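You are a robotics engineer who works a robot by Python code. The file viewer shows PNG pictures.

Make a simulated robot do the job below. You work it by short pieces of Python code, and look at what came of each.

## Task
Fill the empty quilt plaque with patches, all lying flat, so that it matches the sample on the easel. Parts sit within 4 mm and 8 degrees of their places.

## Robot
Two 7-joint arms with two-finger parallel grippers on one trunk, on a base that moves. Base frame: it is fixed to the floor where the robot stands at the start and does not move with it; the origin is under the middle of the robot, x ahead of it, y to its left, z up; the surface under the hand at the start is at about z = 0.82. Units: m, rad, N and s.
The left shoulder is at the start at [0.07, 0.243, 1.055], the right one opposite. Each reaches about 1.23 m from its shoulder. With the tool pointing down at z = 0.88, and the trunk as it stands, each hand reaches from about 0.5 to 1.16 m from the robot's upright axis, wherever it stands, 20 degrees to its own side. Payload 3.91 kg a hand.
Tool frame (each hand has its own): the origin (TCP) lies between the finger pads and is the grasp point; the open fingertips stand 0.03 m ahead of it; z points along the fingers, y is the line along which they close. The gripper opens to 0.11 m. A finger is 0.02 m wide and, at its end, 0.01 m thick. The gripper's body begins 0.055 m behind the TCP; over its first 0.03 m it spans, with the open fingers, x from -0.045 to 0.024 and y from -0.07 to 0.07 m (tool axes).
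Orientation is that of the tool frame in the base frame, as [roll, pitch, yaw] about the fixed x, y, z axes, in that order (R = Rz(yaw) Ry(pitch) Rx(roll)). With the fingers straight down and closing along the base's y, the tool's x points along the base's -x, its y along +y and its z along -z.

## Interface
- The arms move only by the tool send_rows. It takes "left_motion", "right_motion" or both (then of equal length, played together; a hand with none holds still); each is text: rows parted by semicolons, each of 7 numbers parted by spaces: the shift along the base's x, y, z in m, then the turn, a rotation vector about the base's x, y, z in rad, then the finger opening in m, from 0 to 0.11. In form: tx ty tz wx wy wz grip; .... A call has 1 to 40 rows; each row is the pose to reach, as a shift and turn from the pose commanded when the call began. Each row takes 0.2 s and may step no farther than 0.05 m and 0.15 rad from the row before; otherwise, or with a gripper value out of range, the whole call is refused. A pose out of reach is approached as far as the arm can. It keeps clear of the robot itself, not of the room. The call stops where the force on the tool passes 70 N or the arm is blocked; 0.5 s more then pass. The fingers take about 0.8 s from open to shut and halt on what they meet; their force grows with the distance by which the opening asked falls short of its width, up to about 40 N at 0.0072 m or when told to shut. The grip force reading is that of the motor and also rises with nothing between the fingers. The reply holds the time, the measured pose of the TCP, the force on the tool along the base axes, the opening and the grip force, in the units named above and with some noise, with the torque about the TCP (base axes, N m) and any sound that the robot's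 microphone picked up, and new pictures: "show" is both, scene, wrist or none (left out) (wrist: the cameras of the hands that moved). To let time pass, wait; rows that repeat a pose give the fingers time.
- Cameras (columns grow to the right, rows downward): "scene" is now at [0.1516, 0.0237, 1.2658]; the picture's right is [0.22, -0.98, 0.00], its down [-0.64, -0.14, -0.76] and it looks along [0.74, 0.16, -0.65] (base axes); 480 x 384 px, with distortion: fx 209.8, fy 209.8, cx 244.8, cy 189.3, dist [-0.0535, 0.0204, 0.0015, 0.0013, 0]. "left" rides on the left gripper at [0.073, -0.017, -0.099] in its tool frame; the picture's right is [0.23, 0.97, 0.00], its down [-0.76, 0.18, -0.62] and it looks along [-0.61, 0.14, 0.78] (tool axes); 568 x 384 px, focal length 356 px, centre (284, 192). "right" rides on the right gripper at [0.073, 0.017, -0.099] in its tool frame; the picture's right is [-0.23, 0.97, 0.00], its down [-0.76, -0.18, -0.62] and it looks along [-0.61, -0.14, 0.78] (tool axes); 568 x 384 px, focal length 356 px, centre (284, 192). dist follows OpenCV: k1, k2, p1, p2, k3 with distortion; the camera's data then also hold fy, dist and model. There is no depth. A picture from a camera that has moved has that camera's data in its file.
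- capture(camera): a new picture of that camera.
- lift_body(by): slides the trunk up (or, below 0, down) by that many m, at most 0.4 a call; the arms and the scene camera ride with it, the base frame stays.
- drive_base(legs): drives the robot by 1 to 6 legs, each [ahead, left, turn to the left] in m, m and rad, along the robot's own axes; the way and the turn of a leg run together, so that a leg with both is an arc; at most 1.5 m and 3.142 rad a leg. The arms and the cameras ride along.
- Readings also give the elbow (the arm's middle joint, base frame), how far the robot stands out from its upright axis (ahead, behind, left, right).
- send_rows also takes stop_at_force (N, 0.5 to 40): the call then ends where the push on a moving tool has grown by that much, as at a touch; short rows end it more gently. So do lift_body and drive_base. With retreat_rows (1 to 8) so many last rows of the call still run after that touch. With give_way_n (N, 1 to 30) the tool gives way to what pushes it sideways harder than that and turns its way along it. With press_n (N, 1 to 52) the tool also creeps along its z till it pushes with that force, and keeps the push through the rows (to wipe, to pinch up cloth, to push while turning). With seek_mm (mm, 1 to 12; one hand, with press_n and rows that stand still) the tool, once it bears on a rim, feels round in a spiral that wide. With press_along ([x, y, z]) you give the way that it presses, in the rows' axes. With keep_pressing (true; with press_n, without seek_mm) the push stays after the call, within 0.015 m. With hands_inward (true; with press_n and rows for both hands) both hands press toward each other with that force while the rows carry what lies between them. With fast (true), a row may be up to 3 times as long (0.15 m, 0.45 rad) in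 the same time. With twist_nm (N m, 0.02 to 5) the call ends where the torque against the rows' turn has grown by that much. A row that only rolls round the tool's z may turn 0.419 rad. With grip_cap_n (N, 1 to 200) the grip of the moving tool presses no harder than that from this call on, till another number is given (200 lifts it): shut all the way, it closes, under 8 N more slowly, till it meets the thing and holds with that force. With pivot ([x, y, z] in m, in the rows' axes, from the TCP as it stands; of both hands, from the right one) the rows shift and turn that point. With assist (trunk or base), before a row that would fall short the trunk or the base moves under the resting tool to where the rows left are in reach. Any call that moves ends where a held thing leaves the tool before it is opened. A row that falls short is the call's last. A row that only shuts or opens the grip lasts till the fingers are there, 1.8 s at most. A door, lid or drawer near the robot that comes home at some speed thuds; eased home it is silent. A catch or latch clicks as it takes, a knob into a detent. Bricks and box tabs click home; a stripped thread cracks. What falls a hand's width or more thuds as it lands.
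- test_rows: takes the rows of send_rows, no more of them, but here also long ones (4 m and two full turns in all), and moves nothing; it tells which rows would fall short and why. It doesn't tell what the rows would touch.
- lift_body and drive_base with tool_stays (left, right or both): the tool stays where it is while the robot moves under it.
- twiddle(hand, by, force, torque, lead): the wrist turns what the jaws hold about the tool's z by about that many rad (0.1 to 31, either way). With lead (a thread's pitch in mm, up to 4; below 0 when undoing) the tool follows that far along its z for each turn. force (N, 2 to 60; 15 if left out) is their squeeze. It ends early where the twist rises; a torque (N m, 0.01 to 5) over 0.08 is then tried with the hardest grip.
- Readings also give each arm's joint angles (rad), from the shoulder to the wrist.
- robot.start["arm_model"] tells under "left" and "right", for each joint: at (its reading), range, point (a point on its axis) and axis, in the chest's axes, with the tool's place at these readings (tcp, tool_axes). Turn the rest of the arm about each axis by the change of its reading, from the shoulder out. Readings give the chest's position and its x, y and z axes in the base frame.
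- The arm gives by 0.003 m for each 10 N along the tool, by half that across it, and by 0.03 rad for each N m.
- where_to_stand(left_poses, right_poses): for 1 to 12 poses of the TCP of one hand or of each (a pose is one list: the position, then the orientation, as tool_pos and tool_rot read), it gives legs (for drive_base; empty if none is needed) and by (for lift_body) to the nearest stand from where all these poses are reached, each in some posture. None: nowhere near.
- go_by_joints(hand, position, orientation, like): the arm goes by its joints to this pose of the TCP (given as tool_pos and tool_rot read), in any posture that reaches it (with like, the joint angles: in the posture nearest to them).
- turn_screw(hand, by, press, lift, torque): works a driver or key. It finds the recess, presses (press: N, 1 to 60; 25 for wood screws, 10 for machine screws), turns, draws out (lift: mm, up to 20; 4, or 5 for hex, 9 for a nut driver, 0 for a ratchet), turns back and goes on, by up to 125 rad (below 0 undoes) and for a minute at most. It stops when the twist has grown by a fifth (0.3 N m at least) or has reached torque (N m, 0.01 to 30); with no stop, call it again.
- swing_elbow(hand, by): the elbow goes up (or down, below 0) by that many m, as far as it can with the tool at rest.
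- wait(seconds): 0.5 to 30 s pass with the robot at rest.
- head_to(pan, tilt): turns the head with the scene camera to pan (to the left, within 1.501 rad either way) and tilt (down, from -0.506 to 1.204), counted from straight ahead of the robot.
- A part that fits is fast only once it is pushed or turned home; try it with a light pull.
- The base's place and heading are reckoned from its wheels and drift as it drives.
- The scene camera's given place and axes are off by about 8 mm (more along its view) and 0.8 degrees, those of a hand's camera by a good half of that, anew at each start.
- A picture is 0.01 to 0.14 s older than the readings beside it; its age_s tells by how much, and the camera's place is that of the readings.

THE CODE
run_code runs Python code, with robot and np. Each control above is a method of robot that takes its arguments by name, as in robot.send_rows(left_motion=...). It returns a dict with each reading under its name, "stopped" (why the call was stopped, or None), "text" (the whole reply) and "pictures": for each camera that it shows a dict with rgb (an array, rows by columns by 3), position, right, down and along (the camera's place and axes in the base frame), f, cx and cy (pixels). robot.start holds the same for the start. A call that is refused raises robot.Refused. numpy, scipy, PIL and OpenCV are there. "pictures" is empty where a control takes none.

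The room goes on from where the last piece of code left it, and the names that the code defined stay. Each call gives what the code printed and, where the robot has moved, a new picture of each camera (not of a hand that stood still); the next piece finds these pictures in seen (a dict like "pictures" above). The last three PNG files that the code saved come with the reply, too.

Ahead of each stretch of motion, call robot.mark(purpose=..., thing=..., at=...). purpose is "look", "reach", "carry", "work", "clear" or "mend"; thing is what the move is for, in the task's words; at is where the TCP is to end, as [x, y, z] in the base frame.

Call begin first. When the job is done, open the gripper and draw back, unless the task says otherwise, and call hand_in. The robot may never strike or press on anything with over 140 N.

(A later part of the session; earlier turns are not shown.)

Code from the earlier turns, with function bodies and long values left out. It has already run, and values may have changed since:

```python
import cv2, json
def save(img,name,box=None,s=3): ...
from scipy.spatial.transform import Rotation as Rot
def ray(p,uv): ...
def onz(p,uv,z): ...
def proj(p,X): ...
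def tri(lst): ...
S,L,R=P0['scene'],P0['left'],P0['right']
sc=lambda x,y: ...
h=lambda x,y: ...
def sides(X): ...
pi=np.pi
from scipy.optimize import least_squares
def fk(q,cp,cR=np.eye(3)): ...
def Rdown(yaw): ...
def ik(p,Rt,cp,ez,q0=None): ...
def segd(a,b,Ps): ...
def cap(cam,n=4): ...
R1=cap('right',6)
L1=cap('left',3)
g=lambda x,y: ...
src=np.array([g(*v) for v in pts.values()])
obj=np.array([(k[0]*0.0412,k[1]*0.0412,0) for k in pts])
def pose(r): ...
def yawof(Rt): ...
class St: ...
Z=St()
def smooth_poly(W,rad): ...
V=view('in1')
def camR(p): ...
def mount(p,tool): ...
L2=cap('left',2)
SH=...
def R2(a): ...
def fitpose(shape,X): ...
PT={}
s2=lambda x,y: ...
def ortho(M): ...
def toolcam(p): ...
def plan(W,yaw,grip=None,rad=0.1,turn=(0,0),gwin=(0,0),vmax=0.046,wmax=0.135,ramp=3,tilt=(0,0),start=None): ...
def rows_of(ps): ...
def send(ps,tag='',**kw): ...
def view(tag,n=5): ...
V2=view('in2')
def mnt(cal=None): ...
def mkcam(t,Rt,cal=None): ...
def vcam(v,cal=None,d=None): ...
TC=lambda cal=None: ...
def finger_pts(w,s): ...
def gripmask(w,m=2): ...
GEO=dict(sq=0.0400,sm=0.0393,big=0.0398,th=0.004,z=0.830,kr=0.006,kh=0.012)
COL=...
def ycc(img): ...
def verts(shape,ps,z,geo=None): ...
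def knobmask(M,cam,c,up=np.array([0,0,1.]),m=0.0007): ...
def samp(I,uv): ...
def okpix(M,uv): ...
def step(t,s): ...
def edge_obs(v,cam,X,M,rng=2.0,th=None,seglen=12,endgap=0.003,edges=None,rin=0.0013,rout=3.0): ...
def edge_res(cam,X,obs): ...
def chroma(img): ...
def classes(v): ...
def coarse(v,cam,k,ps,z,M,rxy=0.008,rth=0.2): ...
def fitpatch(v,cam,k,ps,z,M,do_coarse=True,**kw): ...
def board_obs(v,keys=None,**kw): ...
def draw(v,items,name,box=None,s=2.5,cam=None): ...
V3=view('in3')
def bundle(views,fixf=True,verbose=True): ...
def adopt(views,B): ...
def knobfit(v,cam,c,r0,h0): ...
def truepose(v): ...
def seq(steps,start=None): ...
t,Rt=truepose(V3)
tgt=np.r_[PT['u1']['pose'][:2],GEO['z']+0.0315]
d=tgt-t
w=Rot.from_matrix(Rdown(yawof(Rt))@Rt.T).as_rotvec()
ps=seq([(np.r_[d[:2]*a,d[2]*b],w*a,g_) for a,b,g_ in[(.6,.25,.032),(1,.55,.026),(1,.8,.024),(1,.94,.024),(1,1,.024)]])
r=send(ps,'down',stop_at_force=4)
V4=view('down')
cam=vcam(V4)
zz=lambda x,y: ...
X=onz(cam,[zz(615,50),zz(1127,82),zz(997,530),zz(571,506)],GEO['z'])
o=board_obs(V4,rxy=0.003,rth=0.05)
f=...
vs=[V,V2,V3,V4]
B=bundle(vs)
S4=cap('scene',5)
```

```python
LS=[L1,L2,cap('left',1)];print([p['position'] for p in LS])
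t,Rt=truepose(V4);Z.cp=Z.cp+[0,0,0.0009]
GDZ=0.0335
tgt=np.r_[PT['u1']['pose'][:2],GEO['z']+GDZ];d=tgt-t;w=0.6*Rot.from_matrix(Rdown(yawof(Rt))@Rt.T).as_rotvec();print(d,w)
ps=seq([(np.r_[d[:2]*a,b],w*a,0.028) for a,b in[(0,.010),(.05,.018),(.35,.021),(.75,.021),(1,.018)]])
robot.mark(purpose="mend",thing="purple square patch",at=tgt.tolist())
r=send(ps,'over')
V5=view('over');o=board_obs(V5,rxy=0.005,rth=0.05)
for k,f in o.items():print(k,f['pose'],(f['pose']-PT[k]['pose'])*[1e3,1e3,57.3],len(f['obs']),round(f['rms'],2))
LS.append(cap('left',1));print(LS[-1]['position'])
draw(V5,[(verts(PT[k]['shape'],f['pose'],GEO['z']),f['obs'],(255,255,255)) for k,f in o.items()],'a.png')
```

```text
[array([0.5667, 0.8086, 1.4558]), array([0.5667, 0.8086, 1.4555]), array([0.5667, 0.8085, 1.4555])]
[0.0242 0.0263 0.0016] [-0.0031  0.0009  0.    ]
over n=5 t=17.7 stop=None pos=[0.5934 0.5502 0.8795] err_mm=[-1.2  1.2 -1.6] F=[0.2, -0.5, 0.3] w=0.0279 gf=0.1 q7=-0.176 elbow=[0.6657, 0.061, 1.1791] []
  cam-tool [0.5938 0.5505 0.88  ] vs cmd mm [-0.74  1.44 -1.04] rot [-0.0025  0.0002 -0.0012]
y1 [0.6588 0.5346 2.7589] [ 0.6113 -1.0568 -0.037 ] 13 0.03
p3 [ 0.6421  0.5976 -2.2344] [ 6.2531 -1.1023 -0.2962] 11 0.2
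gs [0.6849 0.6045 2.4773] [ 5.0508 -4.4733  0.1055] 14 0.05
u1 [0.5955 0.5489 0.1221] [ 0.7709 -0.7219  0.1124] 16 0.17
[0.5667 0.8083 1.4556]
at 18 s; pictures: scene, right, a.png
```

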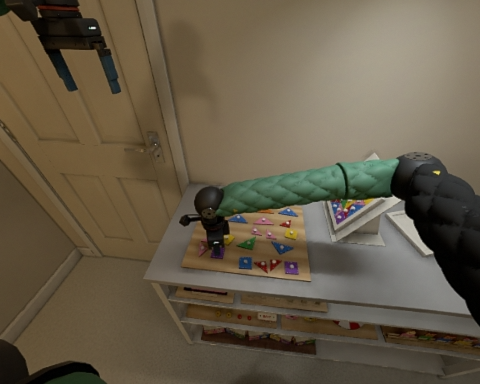

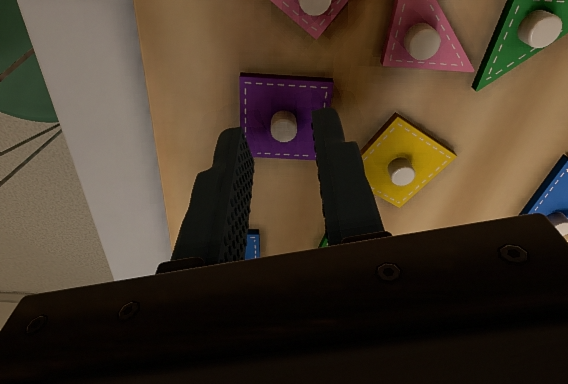

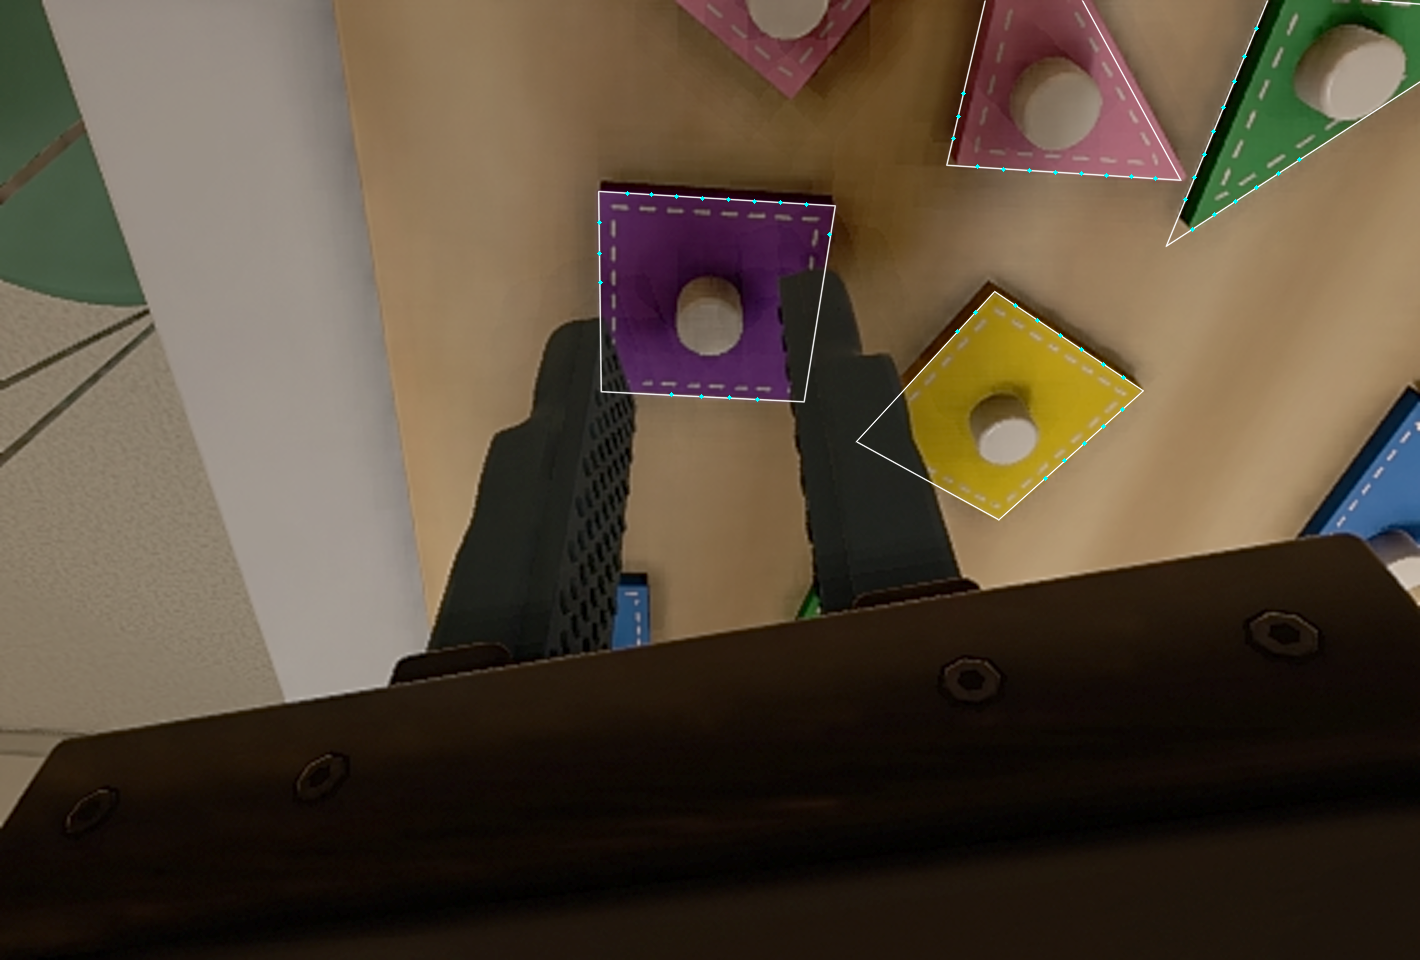

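```python
def coarse(v,cam,k,ps,z,M,rxy=0.008,rth=0.2):
    shape=PT[k]['shape'];Pm=classes(v)[COL[k[0]]];Q=SH[shape]*GEO[shape];pin=[];pout=[];ps=np.array(ps,float)
    cl_=R2(-ps[2])@(cam['position'][:2]-ps[:2])
    for i in range(len(Q)):
        A,B=Q[i],Q[(i+1)%len(Q)];Ln=np.linalg.norm(B-A);e=(B-A)/Ln;no=np.array([e[1],-e[0]])
        zb=z-GEO['th'] if (cl_-A)@no>0 else z
        for s in np.arange(0.005,Ln-0.004,0.004):
            for d in(0.0007,0.0032):pin.append(np.r_[A+e*s-no*d,z]);pout.append(np.r_[A+e*s+no*(d if d<.001 else .002),zb])
    pts=np.r_[pin,pout];sg=np.r_[np.ones(len(pin)),-np.ones(len(pout))]
    for (a,b) in[(rxy,rth),(max(rxy/4,.001),max(rth/3,.03))]:
        gx=np.linspace(-a,a,13);D=np.stack(np.meshgrid(gx,gx),-1).reshape(-1,2);best=None
        for dt in np.linspace(-b,b,9):
            Xy=(pts[:,:2]@R2(ps[2]+dt).T+ps[:2])[None]+D[:,None]
            uv=proj(cam,np.c_[Xy.reshape(-1,2),np.tile(pts[:,2],len(D))]).reshape(len(D),-1,2);ok=okpix(M,uv)
            val=cv2.remap(Pm,uv[...,0].astype(np.float32),uv[...,1].astype(np.float32),cv2.INTER_LINEAR)
            sc_=((val-.5)*sg*ok).sum(1)/np.maximum(ok.sum(1),.25*len(pts))-1e-3*np.linalg.norm(D,axis=1)/a;j=sc_.argmax()
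            if best is None or sc_[j]>best[0]:best=(sc_[j],ps+np.r_[D[j],dt],ok[j].mean())
        ps=best[1]
    return best[0]*best[2],best[1],best[2]
o=board_obs(V5,rxy=0.008,rth=0.05)
for k,f in o.items():print(k,f['pose'],len(f['obs']),round(f['rms'],2));
for k in('p3','gs'):
    if k in o:PT[k]['pose']=o[k]['pose'].copy()
t,Rt=truepose(V5)
tgt=np.r_[o['u1']['pose'][:2],GEO['z']+GDZ];d=tgt-t;print(d)
ps=seq([(np.r_[d[:2]*a,d[2]*b],np.zeros(3),g_) for a,b,g_ in[(.8,.35,.024),(1,.7,.024),(1,1,.024)]])
r=send(ps,'down',stop_at_force=4)
V6=view('down');o=board_obs(V6,rxy=0.004,rth=0.05)
for k,f in o.items():print(k,f['pose'],(f['pose']-PT[k]['pose'])*[1e3,1e3,57.3],len(f['obs']),round(f['rms'],2))
t,Rt=truepose(V6);print('patch in tool',Rt.T@(np.r_[o['u1']['pose'][:2],GEO['z']]-t))
draw(V6,[(verts(PT[k]['shape'],f['pose'],GEO['z']),f['obs'],(255,255,255)) for k,f in o.items()],'a.png',(170,20,470,250),4.5)
```

```text
y1 [0.6588 0.5346 2.7589] 13 0.03
p3 [ 0.6436  0.5977 -2.2332] 20 0.14
gs [0.6873 0.6076 2.4771] 16 0.04
u1 [0.5955 0.5489 0.1221] 16 0.17
[ 0.0016 -0.0015 -0.0154]
down n=3 t=18.7 stop=None pos=[0.5963 0.55   0.8651] err_mm=[ 0.1  2.5 -0.6] F=[0.2, -0.3, -0.7] w=0.0241 gf=0.1 q7=-0.187 elbow=[0.6637, 0.0621, 1.1704] []
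  cam-tool [0.5976 0.5497 0.8656] vs cmd mm [ 1.43  2.25 -0.16] rot [-0.0046  0.0022 -0.0012]
y1 [0.6592 0.5355 2.759 ] [ 1.0273 -0.2057 -0.0335] 14 0.08
p3 [ 0.6441  0.5984 -2.2351] [ 0.4885  0.6911 -0.106 ] 22 0.33
gs [0.685  0.6051 2.48  ] [-2.2886 -2.5248  0.1658] 16 0.06
u1 [0.5962 0.5497 0.123 ] [1.4684 0.0047 0.1646] 16 0.2
patch in tool [ 0.0004 -0.0014  0.0344]
at 19 s; pictures: scene, right, a.png
```

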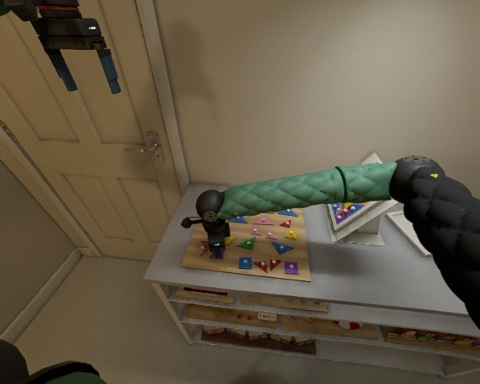

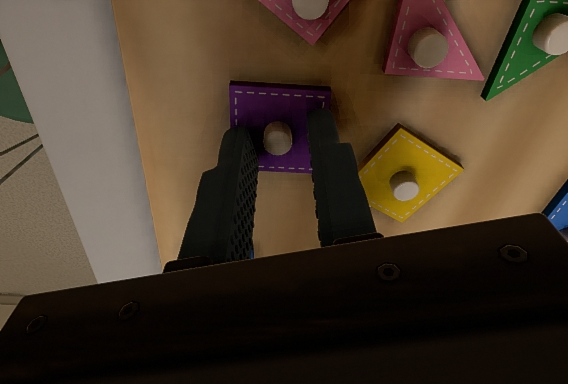

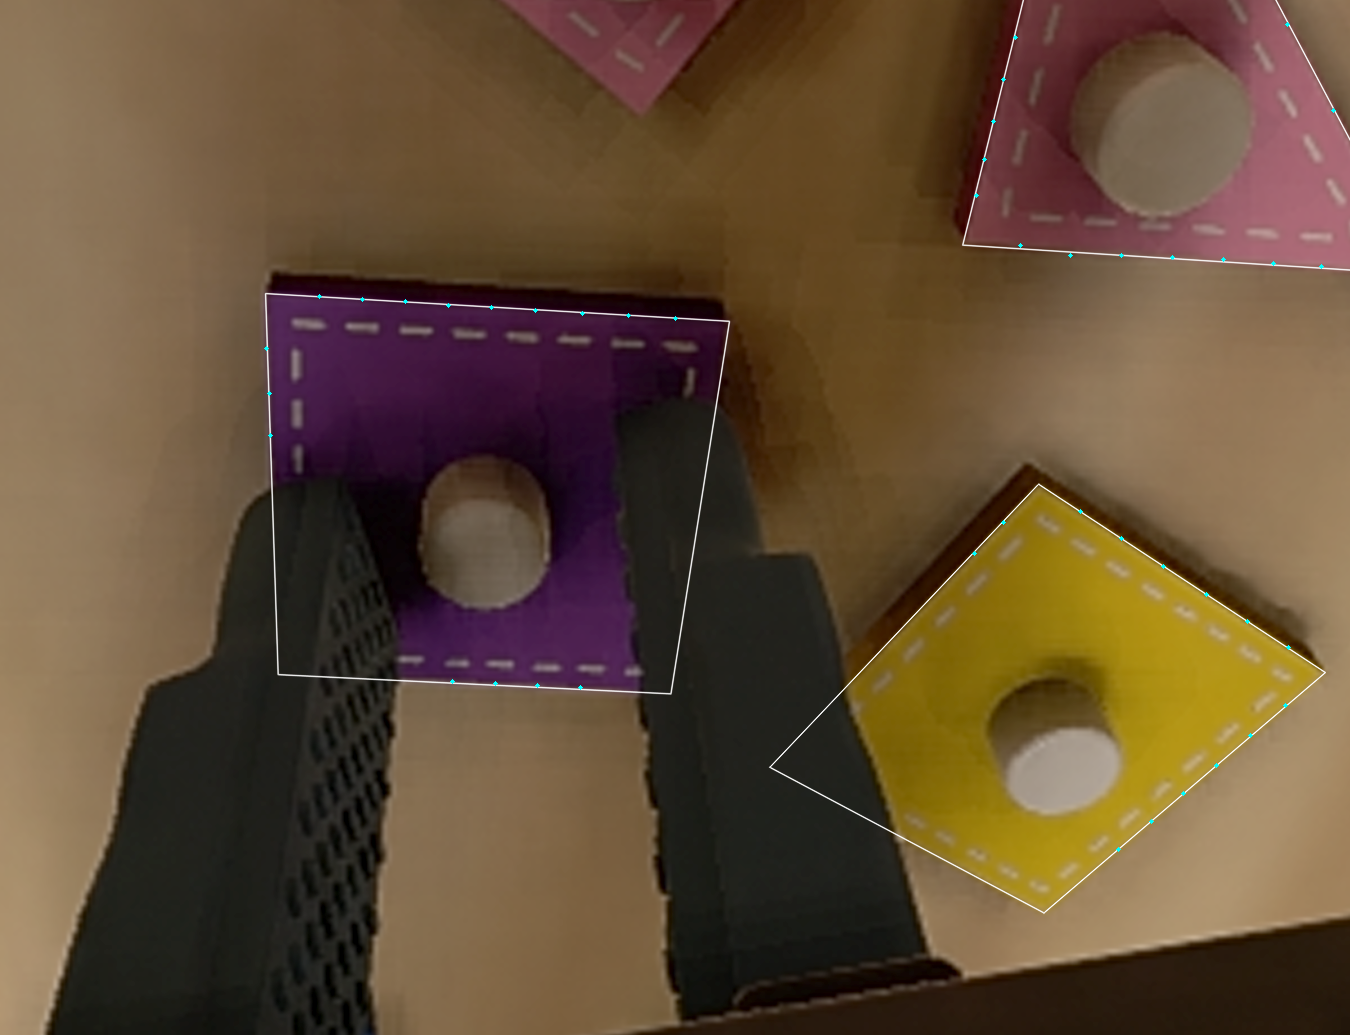

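```python
LS.append(cap('left',1));print(LS[-1]['position'])
ps=seq([(np.zeros(3),np.zeros(3),0.008)])
r=send(ps,'close')
V7=view('closed');o=board_obs(V7,rxy=0.004,rth=0.05)
for k,f in o.items():print(k,f['pose'],(f['pose']-PT[k]['pose'])*[1e3,1e3,57.3],len(f['obs']),round(f['rms'],2))
t,Rt=truepose(V7);print('patch in tool',Rt.T@(np.r_[o['u1']['pose'][:2],GEO['z']]-t))
draw(V7,[(verts(PT[k]['shape'],f['pose'],GEO['z']),f['obs'],(255,255,255)) for k,f in o.items()],'a.png',(170,20,470,250),4.5)
# easel corner from the calibrated camera
cam=vcam(R1);ok,rv,tv=cv2.solvePnP(obj*41.75/41.2,src,np.array([[356.2,0,283.5],[0,356.2,191.5],[0,0,1]]),None);Rc=camR(cam)
Rs=Rc@cv2.Rodrigues(rv)[0];ts=Rc@tv.ravel()+cam['position'];print(Rs,ts)
c0=vcam(R);dd_=ray(c0,h(962,178))[0]
for back in(0.012,0.02):
    tt=((ts-back*Rs[:,2]-c0['position'])@Rs[:,2])/(dd_@Rs[:,2]);print(c0['position']+tt*dd_)
```

```text
[0.5666 0.8086 1.4555]
close n=1 t=19.7 stop=None pos=[0.596  0.5493 0.8658] err_mm=[-0.2  1.8  0.1] F=[-0.6, 1.1, 1.6] w=0.0104 gf=18.8 q7=-0.183 elbow=[0.6617, 0.0605, 1.1691] []
  cam-tool [0.5961 0.5485 0.8659] vs cmd mm [-0.1   0.99  0.17] rot [-0.0059 -0.     -0.0032]
y1 [0.6582 0.534  2.7575] [ 0.0132 -1.609  -0.1176] 17 0.14
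p3 [ 0.6432  0.5971 -2.2393] [-0.4182 -0.6246 -0.3467] 22 0.28
gs [0.684  0.6037 2.4768] [-3.2924 -3.9038 -0.0179] 16 0.1
u1 [0.5961 0.5484 0.1122] [ 1.4411 -1.2979 -0.4548] 13 0.22
patch in tool [-0.0002 -0.0001  0.0347]
[[-0.9943  0.0471 -0.0952]
 [-0.1059 -0.4987  0.8603]
 [-0.007   0.8655  0.5009]] [0.9472 0.161  0.8635]
[ 0.7335 -0.0061  1.0861]
[ 0.7427 -0.0018  1.0645]
at 20 s; pictures: scene, right, a.png
```

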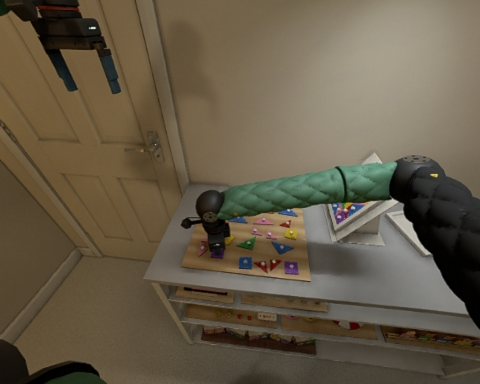

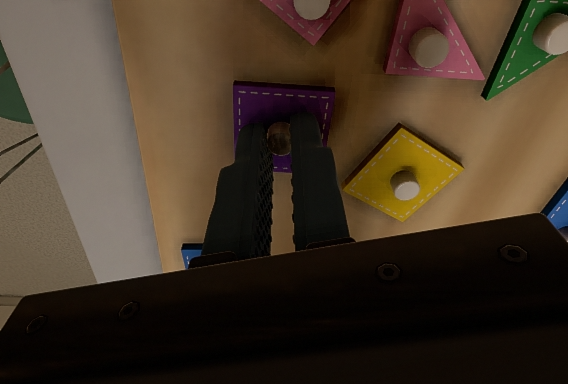

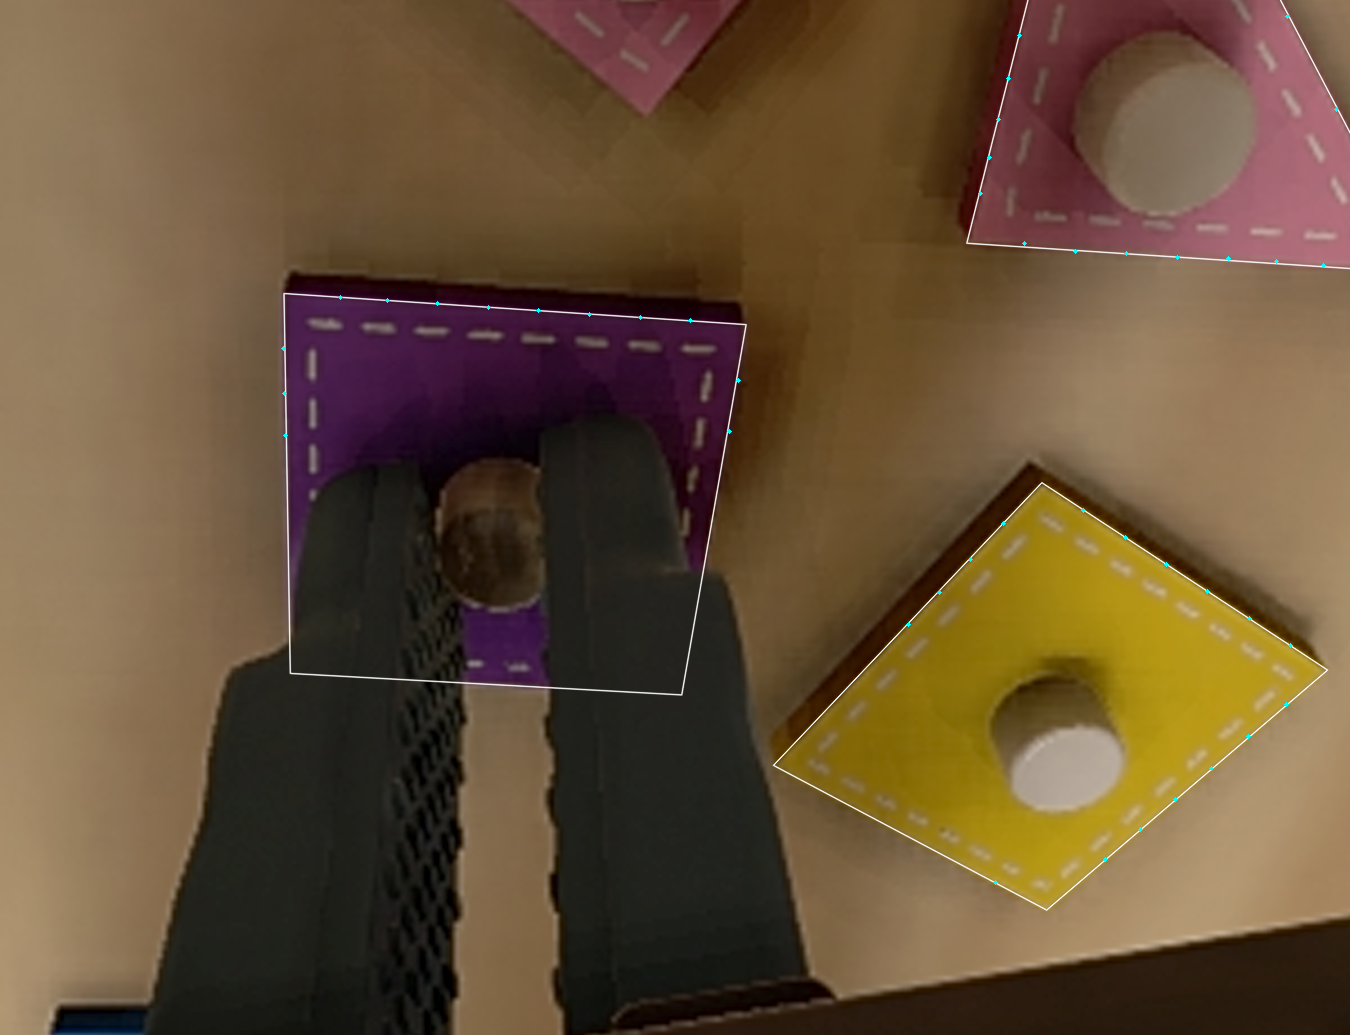

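```python
EC=np.array([0.740,-0.002,1.068]);EU=np.array([0.9943,0.1059,0]);EB=np.array([0.725,0.165,0.83])
EP=np.array([EC+EU*a*0.255+(EB-EC)*b for a in np.linspace(0,1,10) for b in np.linspace(0,1,12)]+[np.array([0.745,-0.03,0.825])+EU*a*0.255 for a in np.linspace(0,1,10)]
  +[(np.array([0.79,0.0,0.825])*(1-b)+np.array([0.785,0.04,0.99])*b)+EU*a for a in(0,0.155) for b in np.linspace(0,1,8)])
CP=np.array([0.0815,0.3635,1.255]);CR=Rot.from_rotvec([-0.004,0.0164,-0.001]).as_matrix()
def ik2(p,Rt,q0):
    ez=(1.255+p[2]+0.19)/2+0.012
    def f(q):
        a,b,pts=fk(q,CP,CR);return np.r_[a-p,0.3*Rot.from_matrix(b@Rt.T).as_rotvec(),0.1*(pts[3][2]-ez)]
    return least_squares(f,q0,xtol=1e-5,ftol=1e-5).x
WALL=lambda X:(0.915+ (0.8143-X[1])*0.126)-X[0]
def check(ps,every=2):
    q=np.array(Z.r['right_joint angles']);o=[]
    for p,Rt,g_,y in ps[::-1][::every][::-1]:
        q=ik2(p,Rt,q);pts=fk(q,CP,CR)[2];T=lambda a:p+Rt@np.array(a)
        camp=T([0.085,0.017,-0.11])
        o.append([segd(pts[3],pts[5],EP)-0.055,segd(pts[1],pts[3],EP)-0.08,segd(T([0,0,-.1]),pts[5],EP)-0.055,segd(T([-.01,-.05,-.08]),T([-.01,.05,-.08]),EP)-0.04,np.linalg.norm(EP-camp,axis=1).min()-0.035,WALL(camp)-0.035,2.513-q[3],3.0-abs(q[6])])
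    o=np.array(o);print('  clear fore,upper,wrist,body,cam,wall,q4,q7',o.min(0).round(3),'end elbow',pts[3].round(3));return o
p0=Z.cp
ps=plan([p0+[0,0,0.075],(0.60,0.25,0.965),(0.605,-0.06,0.985),(0.765,-0.175,1.01)],np.radians(-35),rad=[0.06,0.15,0.13],turn=(0.04,0.0))
check(ps);print(len(ps),robot.test_rows(right_motion=rows_of(ps))['text'])
for p in [(0.835,0.325,0.865),(0.727,0.305,0.865),(0.825,0.42,0.865),(0.755,0.513,0.865),(0.705,0.385,0.865),(0.806,0.617,0.865),(0.893,-0.127,0.87),(0.938,-0.243,0.87)]:
    print(p);check([(np.array(p),Rdown(-0.9),0,0)])
print(onz(vcam(V),[h(580,632),h(1090,437),h(1420,300)],0.82))
```

```text
clear fore,upper,wrist,body,cam,wall,q4,q7 [0.092 0.067 0.065 0.033 0.084 0.292 0.159 1.   ] end elbow [ 0.317 -0.395  1.24 ]
22 every row is in reach
(0.835, 0.325, 0.865)
  clear fore,upper,wrist,body,cam,wall,q4,q7 [0.029 0.11  0.144 0.118 0.236 0.136 0.834 1.956] end elbow [ 0.624 -0.115  1.167]
(0.727, 0.305, 0.865)
  clear fore,upper,wrist,body,cam,wall,q4,q7 [0.054 0.159 0.137 0.113 0.229 0.247 0.563 2.131] end elbow [ 0.596 -0.165  1.167]
(0.825, 0.42, 0.865)
  clear fore,upper,wrist,body,cam,wall,q4,q7 [0.052 0.056 0.223 0.198 0.32  0.134 0.898 2.046] end elbow [ 0.654 -0.037  1.167]
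(0.755, 0.513, 0.865)
  clear fore,upper,wrist,body,cam,wall,q4,q7 [0.071 0.046 0.314 0.288 0.413 0.193 0.85  2.229] end elbow [0.67  0.033 1.167]
(0.705, 0.385, 0.865)
  clear fore,upper,wrist,body,cam,wall,q4,q7 [0.062 0.095 0.204 0.181 0.301 0.259 0.584 2.252] end elbow [ 0.632 -0.097  1.167]
(0.806, 0.617, 0.865)
  clear fore,upper,wrist,body,cam,wall,q4,q7 [0.135 0.11  0.406 0.382 0.507 0.129 1.149 2.135] end elbow [0.676 0.147 1.167]
(0.893, -0.127, 0.87)
  clear fore,upper,wrist,body,cam,wall,q4,q7 [0.086 0.36  0.086 0.106 0.065 0.135 1.018 1.246] end elbow [ 0.446 -0.323  1.169]
(0.938, -0.243, 0.87)
  clear fore,upper,wrist,body,cam,wall,q4,q7 [0.206 0.35  0.206 0.208 0.165 0.105 1.294 0.985] end elbow [ 0.455 -0.316  1.17 ]
[[0.9958 0.1783 0.82  ]
 [0.9764 0.546  0.82  ]
 [0.9595 0.7253 0.82  ]]
at 20 s; pictures: scene
```

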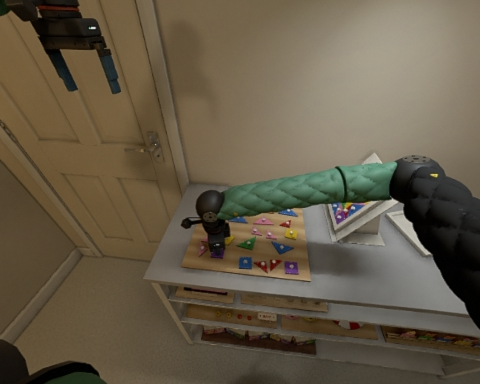

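```python
robot.mark(purpose="carry",thing="purple square patch",at=[0.823,-0.297,0.872])
r=robot.lift_body(by=0.11);Z.r=r
print(r['stopped'],r['right_tool_pos'],r['right_width'],r['right_gripper_force'],r['chest position'],r['right_elbow'])
Z.cp=Z.cp+[0,0,0.11]
V8=view('lifted');Z.cp=toolcam(V8)[0]
CP=CP+[0.001,0,0.11]
def ik2(p,Rt,q0):
    ez=(CP[2]+p[2]+0.19)/2+0.012
    def f(q):
        a,b,pts=fk(q,CP,CR);return np.r_[a-p,0.3*Rot.from_matrix(b@Rt.T).as_rotvec(),0.1*(pts[3][2]-ez)]
    return least_squares(f,q0,xtol=1e-5,ftol=1e-5).x
o=board_obs(V8,rxy=0.005,rth=0.05,keys=[k for k in PT if k!='u1'])
for k,f in o.items():print(k,f['pose'],(f['pose']-PT[k]['pose'])*[1e3,1e3,57.3],len(f['obs']),round(f['rms'],2))
ps=plan([(0.60,0.25,0.975),(0.605,-0.10,0.98),(0.775,-0.19,1.0)],np.radians(-35),rad=[0.15,0.13])
c=check(ps);tr=robot.test_rows(right_motion=rows_of(ps))['text'];print(len(ps),tr)
if r['right_width']>0.009 and c.min()>0.03 and tr.startswith('every'):
    r=send(ps,'carry');V9=view('plaque');print(V9['sd']);save(V9['rgb'],'a.png',None,2.5)
```

```text
None [0.5966, 0.5497, 0.9753] 0.0104 18.9 [0.0715, 0.3637, 1.3665] [0.6621, 0.0608, 1.2811]
  cam-tool [0.5972 0.5516 0.976 ] vs cmd mm [1.01 4.07 0.25] rot [-0.0074  0.0022 -0.0014]
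y1 [0.66   0.5365 2.7585] [ 1.7927  0.8573 -0.0581] 17 0.12
p2 [0.715  0.4391 2.3235] [ 1.3161  0.3853 -0.2641] 6 0.15
p3 [ 0.6447  0.6    -2.2443] [ 1.0981  2.3237 -0.6362] 6 0.07
B2 [0.7607 0.5172 0.0636] [1.8592 1.0069 0.1839] 19 0.09
r1 [ 0.8251  0.5054 -1.4485] [ 1.9208  0.8325 -0.2742] 9 0.07
  clear fore,upper,wrist,body,cam,wall,q4,q7 [0.113 0.144 0.078 0.042 0.092 0.284 0.226 0.957] end elbow [ 0.326 -0.387  1.29 ]
21 every row is in reach
carry n=21 t=26.3 stop=None pos=[ 0.7743 -0.1924  0.9998] err_mm=[-0.7 -2.4 -0.2] F=[0.3, 0.1, -0.6] w=0.0104 gf=18.9 q7=-2.019 elbow=[0.3425, -0.3836, 1.374] []
  cam-tool [ 0.7737 -0.1914  0.9994] vs cmd mm [-1.33 -1.35 -0.62] rot [-0.002   0.0027 -0.0047]
[0. 0. 0.]
at 26 s; pictures: scene, right, left, a.png
```

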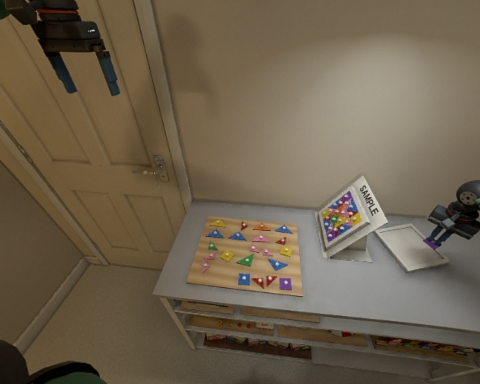

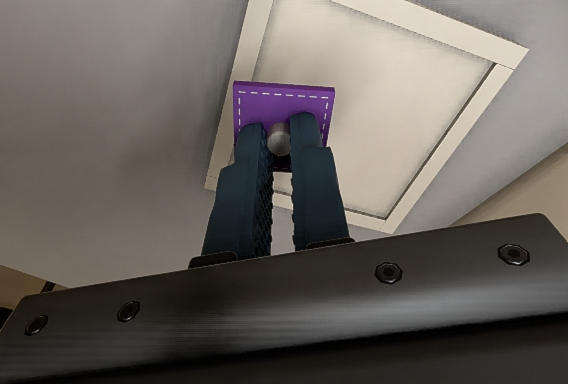

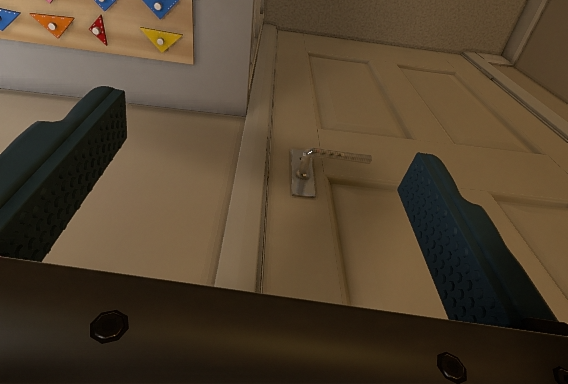

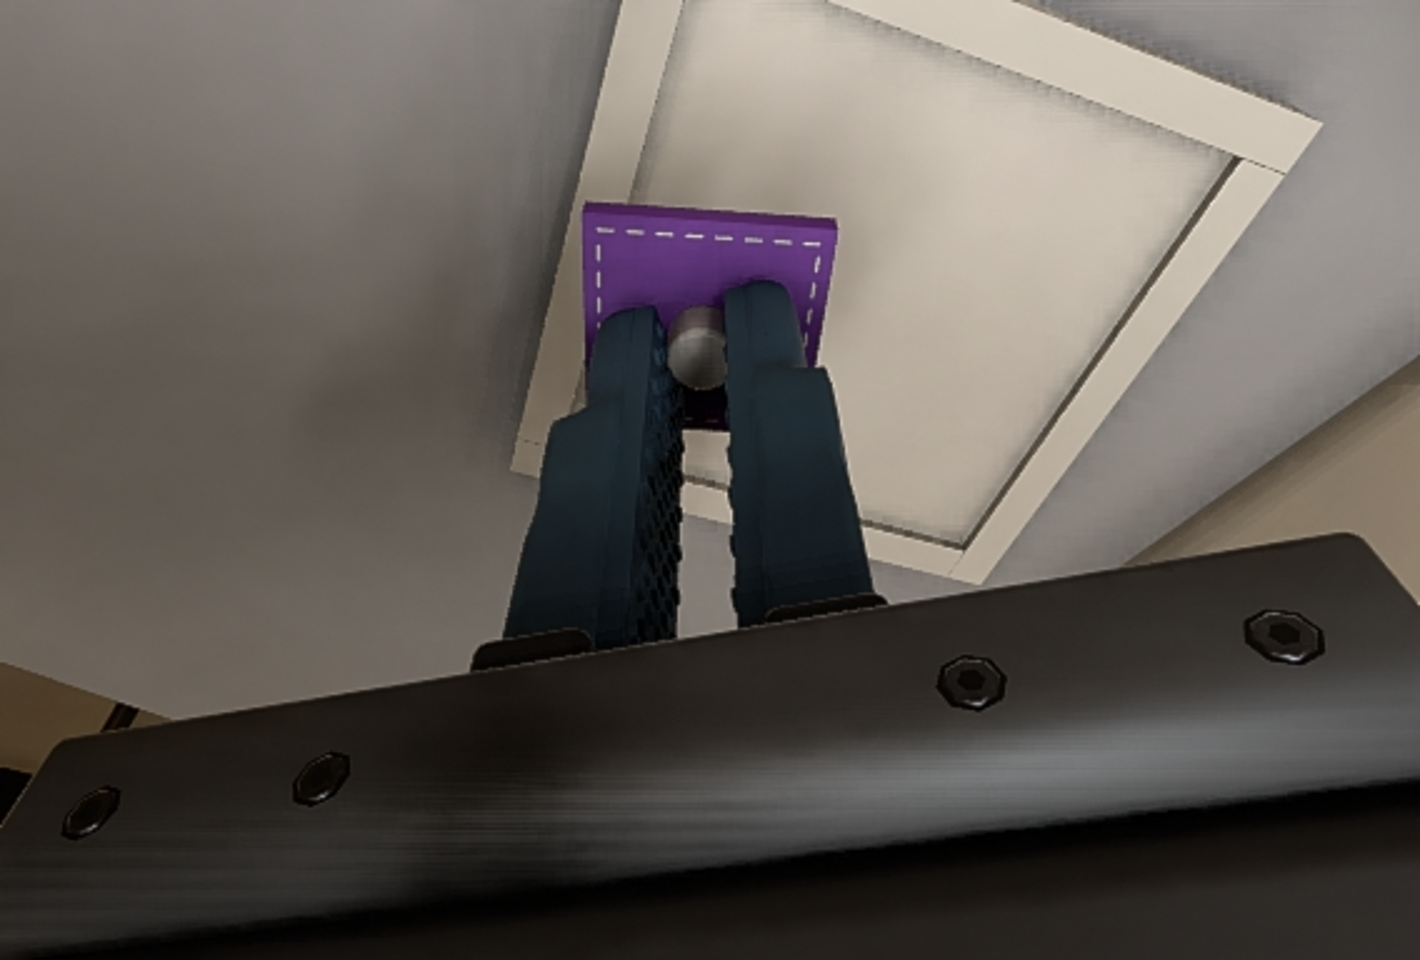

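```python
PL=dict(pose=np.array([0.858,-0.211,np.radians(23.4)]),z=0.836,hi=0.0843,ho=0.1,depth=0.005)
def plq(ps,z,hs): return np.c_[SH['sq']*2*hs@R2(ps[2]).T+ps[:2],np.full(4,z)]
def lum_obs(v,cam,X,M,sign,rng=2.0,seglen=25,endgap=0.004,minstep=4,edges=None):
    """edges of polygon X where brightness falls on going outward (sign=1) or inward (sign=-1)"""
    if 'ycc' not in v:v['ycc']=ycc(v['rgb'])
    I=np.ascontiguousarray(v['ycc'][...,0]);out=[];n=len(X)
    for i in (range(n) if edges is None else edges):
        A,B=X[i],X[(i+1)%n];Ln=np.linalg.norm(B-A);e=(B-A)/Ln;no=np.cross(e,[0,0,1.])
        s=np.linspace(endgap/Ln,1-endgap/Ln,600);Pw=A+s[:,None]*(B-A);Pw=Pw[(Pw-cam['position'])@cam['along']>0.04]
        if len(Pw)<10:continue
        c=proj(cam,Pw);d=c[-1]-c[0];d/=np.linalg.norm(d);nn=np.array([d[1],-d[0]]);j=len(Pw)//2
        if (proj(cam,Pw[j]+no*1e-3)[0]-c[j])@nn<0:nn=-nn
        ok=okpix(M,c)&okpix(M,c-nn*(rng+2))&okpix(M,c+nn*(rng+2));idx=np.where(ok)[0]
        if len(idx)<5:continue
        for run in np.split(idx,np.where(np.diff(idx)>1)[0]+1):
            lp=np.linalg.norm(c[run[-1]]-c[run[0]])
            if lp<8:continue
            for sg in np.array_split(run,max(1,int(round(lp/seglen)))):
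                t=np.arange(-rng-1.5,rng+1.51,.125);pr=samp(I,c[sg][:,None,:]+t[None,:,None]*nn).mean(0)
                gr=-sign*(pr[8:]-pr[:-8]);tt=t[4:-4];k=gr.argmax()
                if k<4 or k>len(gr)-5 or gr[k]<minstep:continue
                co=np.polyfit(tt[k-4:k+5],gr[k-4:k+5],2)
                if co[0]>=0:continue
                out.append((i,c[sg].mean(0)+nn*np.clip(-co[1]/2/co[0],tt[k]-.4,tt[k]+.4),min(1,np.sqrt(min(lp,seglen)/20))*min(1,gr[k]/12),nn,0,gr[k]))
    return out
def heldX(shape,H,t=np.zeros(3),Rt=np.eye(3)):
    """H: x,y,z in the tool frame, angle against the hand's heading, two tilts"""
    Q=np.c_[SH[shape]*GEO[shape]@R2(H[3]).T,np.zeros(len(SH[shape]))]@np.diag([-1.,1,-1])
    Q=Q@Rot.from_rotvec([H[4],H[5],0]).as_matrix().T+H[:3]
    return t+Q@Rt.T
def heldmask(M,shape,H,m=3):
    X=heldX(shape,H);X=np.r_[X,X+[0,0,GEO['th']]];M2=np.zeros(M.shape,np.uint8)
    cv2.fillConvexPoly(M2,cv2.convexHull(np.round(proj(TC(),X)).astype(np.int32)),1)
    return M|(cv2.dilate(M2,np.ones((2*m+1,2*m+1),np.uint8))>0)
t,Rt=truepose(V7);f=V7['bo']['u1']
H=np.r_[Rt.T@(np.r_[f['pose'][:2],GEO['z']]-t),f['pose'][2]-yawof(Rt),0,0];print(H)
cam=vcam(V9);X=onz(cam,[h(1239,158),h(964,549)],0.836);Xo=onz(cam,[h(1323,124),h(980,585),h(510,470)],0.836);print(X,Xo,sides(Xo))
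ang=np.arctan2(*(Xo[0]-Xo[1])[1::-1])-pi/2;PL['pose']=np.r_[(Xo[0]+Xo[2])[:2]/2,ang];PL['ho']=sides(Xo)[:2].mean()/2;PL['hi']=sides(X)[0]/2;print(PL)
R['w']=0.11
def pl_obs(v,M,ps=None,rng=3):
    ps=PL['pose'] if ps is None else ps;cam=vcam(v)
    v['po']=(lum_obs(v,cam,plq(ps,PL['z'],PL['hi']),M,-1,rng),lum_obs(v,cam,plq(ps,PL['z'],PL['ho']),M,1,rng))
M=heldmask(gripmask(V9['w'],3),'sq',H);V9['M']=M
for it in range(2):
    pl_obs(V9,M,rng=4 if it==0 else 2)
    fn=lambda x:np.r_[edge_res(cam,plq(x,PL['z'],x[3]),V9['po'][0]),edge_res(cam,plq(x,PL['z'],x[4]),V9['po'][1])]
    s=least_squares(fn,np.r_[PL['pose'],PL['hi'],PL['ho']],loss='soft_l1',f_scale=.3,x_scale=1e-3);PL.update(pose=s.x[:3],hi=s.x[3],ho=s.x[4]);print(PL,s.fun.std())
print(s.fun.round(2))
draw(V9,[(plq(PL['pose'],PL['z'],PL['hi']),V9['po'][0],(255,0,0)),(plq(PL['pose'],PL['z'],PL['ho']),V9['po'][1],(255,0,0)),(heldX('sq',H,*truepose(V9)),[],(255,255,255))],'a.png',(170,0,568,260),3.5)
```

```text
[-0.0002 -0.0001  0.0347  1.2673  0.      0.    ]
[[ 0.9022 -0.0968  0.836 ]
 [ 0.9688 -0.2518  0.836 ]] [[ 0.9113 -0.0757  0.836 ]
 [ 0.9908 -0.2606  0.836 ]
 [ 0.8058 -0.3403  0.836 ]] [0.2013 0.2014 0.2849]
{'pose': array([ 0.8585, -0.208 ,  0.4063]), 'z': 0.836, 'hi': np.float64(0.08436240009662117), 'ho': np.float64(0.10069545624019567), 'depth': 0.005}
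{'pose': array([ 0.8585, -0.2081,  0.4071]), 'z': 0.836, 'hi': np.float64(0.08533551882705724), 'ho': np.float64(0.10091431512656143), 'depth': 0.005} 0.08737837954249295
{'pose': array([ 0.8585, -0.2081,  0.4072]), 'z': 0.836, 'hi': np.float64(0.08533675437220621), 'ho': np.float64(0.1009084927907167), 'depth': 0.005} 0.08698940992126279
[ 0.08  0.12  0.09  0.05  0.02 -0.02  0.15  0.07 -0.04 -0.11 -0.11 -0.12 -0.09 -0.11 -0.13 -0.12 -0.02 -0.04 -0.02 -0.09 -0.13 -0.03 -0.07 -0.05  0.   -0.01
 -0.02  0.07  0.08  0.09  0.08  0.1   0.1   0.1   0.15]
at 26 s; pictures: a.png
```

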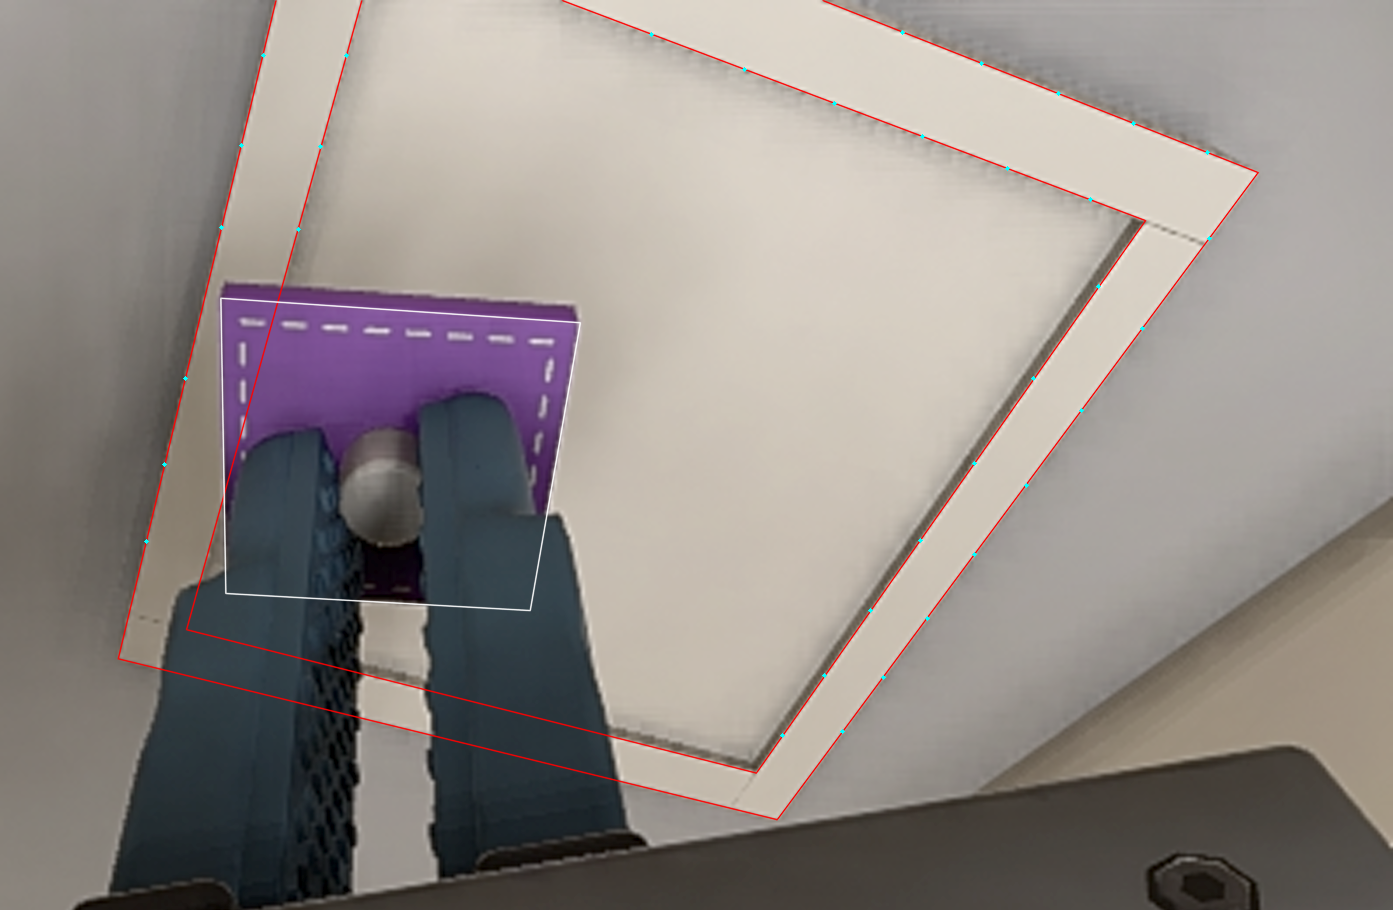

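```python
GEO['ins']=0.003
def inset(X,d):
    n=len(X);up=np.cross(X[1]-X[0],X[2]-X[1]);up/=np.linalg.norm(up);E=np.roll(X,-1,0)-X;E/=np.linalg.norm(E,axis=1,keepdims=True);N=np.cross(up,E);Np=np.roll(N,1,0)
    return X+d*(N+Np)/(1+(N*Np).sum(1))[:,None]
def stitch_obs(v,cam,X,M,rng=2.0,seg=0.0115):
    if 'wh' not in v:
        f=v['rgb'].astype(np.float32);v['wh']=np.ascontiguousarray(0.5*f.min(-1)+0.5*(f@np.array([.299,.587,.114],np.float32)))
    I=v['wh'];out=[];n=len(X)
    if ((X-cam['position'])@cam['along']).min()<0.03:return out
    up=np.cross(X[1]-X[0],X[2]-X[1]);up/=np.linalg.norm(up)
    for i in range(n):
        A,B=X[i],X[(i+1)%n];Ln=np.linalg.norm(B-A);e=(B-A)/Ln;no=np.cross(e,up)
        a,b=proj(cam,[A,B]);lp=np.linalg.norm(b-a);d=(b-a)/lp;nn=np.array([d[1],-d[0]])
        if lp>1500:continue
        ppm=(proj(cam,(A+B)/2+no*1e-3)[0]-proj(cam,(A+B)/2)[0])@nn
        if ppm<0:nn=-nn;ppm=-ppm
        if ppm<0.9:continue
        eg=0.0025 if n==3 else 0.0015
        s=np.linspace(eg/Ln,1-eg/Ln,int(Ln/0.0003));c=proj(cam,A+s[:,None]*(B-A))
        idx=np.where(okpix(M,c)&okpix(M,c-nn*3)&okpix(M,c+nn*3))[0]
        if len(idx)<15:continue
        for run in np.split(idx,np.where(np.diff(idx)>1)[0]+1):
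            if len(run)<15:continue
            for sg in np.array_split(run,max(1,int(round(len(run)*0.0003/seg)))):
                hw=max(1.5,0.8*ppm);t=np.arange(-rng-hw-1,rng+hw+1.01,.125);pr2=samp(I,c[sg][:,None,:]+t[None,:,None]*nn);pr=pr2.mean(0)
                pr=cv2.GaussianBlur(pr[None],(0,0),3)[0];m=int(hw*8);rid=pr[m:-m]-np.maximum(pr[:-2*m],pr[2*m:]);tt=t[m:-m]
                rid[np.abs(tt)>rng+.3]=-99;k=rid.argmax()
                if abs(tt[k])>rng or rid[k]<2.5:continue
                r2=pr[m:-m]-.5*(pr[:-2*m]+pr[2*m:]);k=k-3+r2[k-3:k+4].argmax();
                if k<4 or k>len(tt)-5:continue
                co=np.polyfit(tt[k-4:k+5],r2[k-4:k+5],2)
                if co[0]>=0:continue
                t0=np.clip(-co[1]/2/co[0],tt[k]-.4,tt[k]+.4)
                out.append((i,c[sg].mean(0)+nn*t0,min(1,np.sqrt(len(sg)/36))*min(1,r2[k]/8),nn,0,r2[k]))
    return out
for v in (V2,V3,V4,V5,V6):
    cam=vcam(v);M=gripmask(v['w'],2)
    for k,f in v['bo'].items():
        X=verts(PT[k]['shape'],f['pose'],GEO['z']);M2=M.astype(np.uint8);knobmask(M2,cam,np.r_[f['pose'][:2],GEO['z']])
        ob=stitch_obs(v,cam,inset(X,0.003),M2>0,2.5)
        if len(ob)>5:
            s=least_squares(lambda x:np.r_[edge_res(cam,inset(verts(PT[k]['shape'],x,GEO['z']),x[3]),ob)],np.r_[f['pose'],.003],loss='soft_l1',f_scale=.2,x_scale=[1e-3,1e-3,.03,1e-3])
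            print(v['tag'],k,len(ob),(s.x-np.r_[f['pose'],0])*1e3,round(s.fun.std(),2))
f=V9['rgb'].astype(int);fm=(f[...,2]-f[...,0]>4)&(f[...,1]>f[...,0])
fm=cv2.morphologyEx(fm.astype(np.uint8),cv2.MORPH_CLOSE,np.ones((5,5),np.uint8));fm[:105]=0;fm[:,:190]=0;fm[:,365:]=0
for poly in ([(585,405),(593,330),(615,310),(655,306),(682,385),(684,480),(678,650),(472,672),(475,645),(505,632),(553,422)],[(725,290),(760,278),(790,290),(803,367),(828,370),(873,597),(888,600),(888,615),(738,635),(727,480)],[(665,330),(700,304),(730,320),(730,392),(680,392)]):
    cv2.fillPoly(fm,[np.array([h(*a) for a in poly]).round().astype(np.int32)],1)
BODY=[np.array([(0,322),(20,293),(530,211),(546,212),(568,236),(568,384),(0,384)],np.int32)]
cv2.fillPoly(fm,BODY,1);MCL=cv2.dilate(fm,np.ones((3,3),np.uint8))>0
def finger_pts(w,s):
    o=[]
    for z,th,hw in [(0.0305,0.0085,0.0100),(0.022,0.0105,0.0103),(0.004,0.0105,0.0103),(0.002,0.0145,0.0103),(-0.05,0.016,0.0108),(-0.052,0.021,0.012),(-0.06,0.021,0.012)]:
        o.append([[x,s*(w/2+y),z] for x in(-hw,hw) for y in(-0.0003,th)])
    return np.array(o)
def gripmask(w,m=2):
    if w<0.012:return cv2.dilate(MCL.astype(np.uint8),np.ones((2*max(m-2,0)+1,)*2,np.uint8))>0
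    M=np.zeros((384,568),np.uint8);cv2.fillPoly(M,BODY,1)
    for s in(-1,1):
        F=finger_pts(w,s)
        for i in range(len(F)-1):
            cv2.fillConvexPoly(M,cv2.convexHull(np.round(proj(TC(),F[i:i+2].reshape(-1,3))).astype(np.int32)),1)
    return cv2.dilate(M,np.ones((2*m+1,2*m+1),np.uint8))>0
o=[]
for v in (V9,V4,V3):
    im=np.clip(255*(v['rgb']/255.)**.6,0,255).astype(np.uint8);M=gripmask(v['w'],0);im[M]=im[M]//2+np.array([90,0,0],np.uint8);o.append(im[70:300,120:440])
save(np.concatenate(o,1),'a.png',None,2)
```

```text
in2 y1 12 [ 0.5062 -0.0794 -0.8699  2.6518] 0.06
in2 G 13 [ 0.1844  0.2105 -3.5727  2.6075] 0.06
in2 B3 13 [ 0.1837 -0.415  -1.4556  2.6117] 0.06
in2 bs 12 [ 0.519   0.2649 -1.778   2.5713] 0.05
in2 u1old 6 [ 0.5591  0.0033 -0.9032  2.5187] 0.01
in3 y1 12 [ 0.4436 -0.145  -0.9549  2.5631] 0.01
in3 bs 10 [ 0.5525  0.328  -8.4084  2.6212] 0.12
in3 u1old 12 [0.5212 0.0154 1.6566 2.5739] 0.05
down u1 7 [-1.1195 -0.667  -2.2041  2.5987] 0.01
over y1 6 [ 0.0861 -0.1404  0.2543  2.5793] 0.01
over p3 6 [ 0.0772  0.0793 -6.0813  2.6567] 0.04
over u1 8 [-0.0863 -0.0163 -1.9554  2.6227] 0.03
down y1 6 [ 0.146  -0.1463  2.134   2.6108] 0.02
down p3 6 [ 0.0728  0.0558 -4.2654  2.686 ] 0.03
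down u1 6 [-0.1202  0.0069 -1.8122  2.6428] 0.01
at 26 s; pictures: a.png
```

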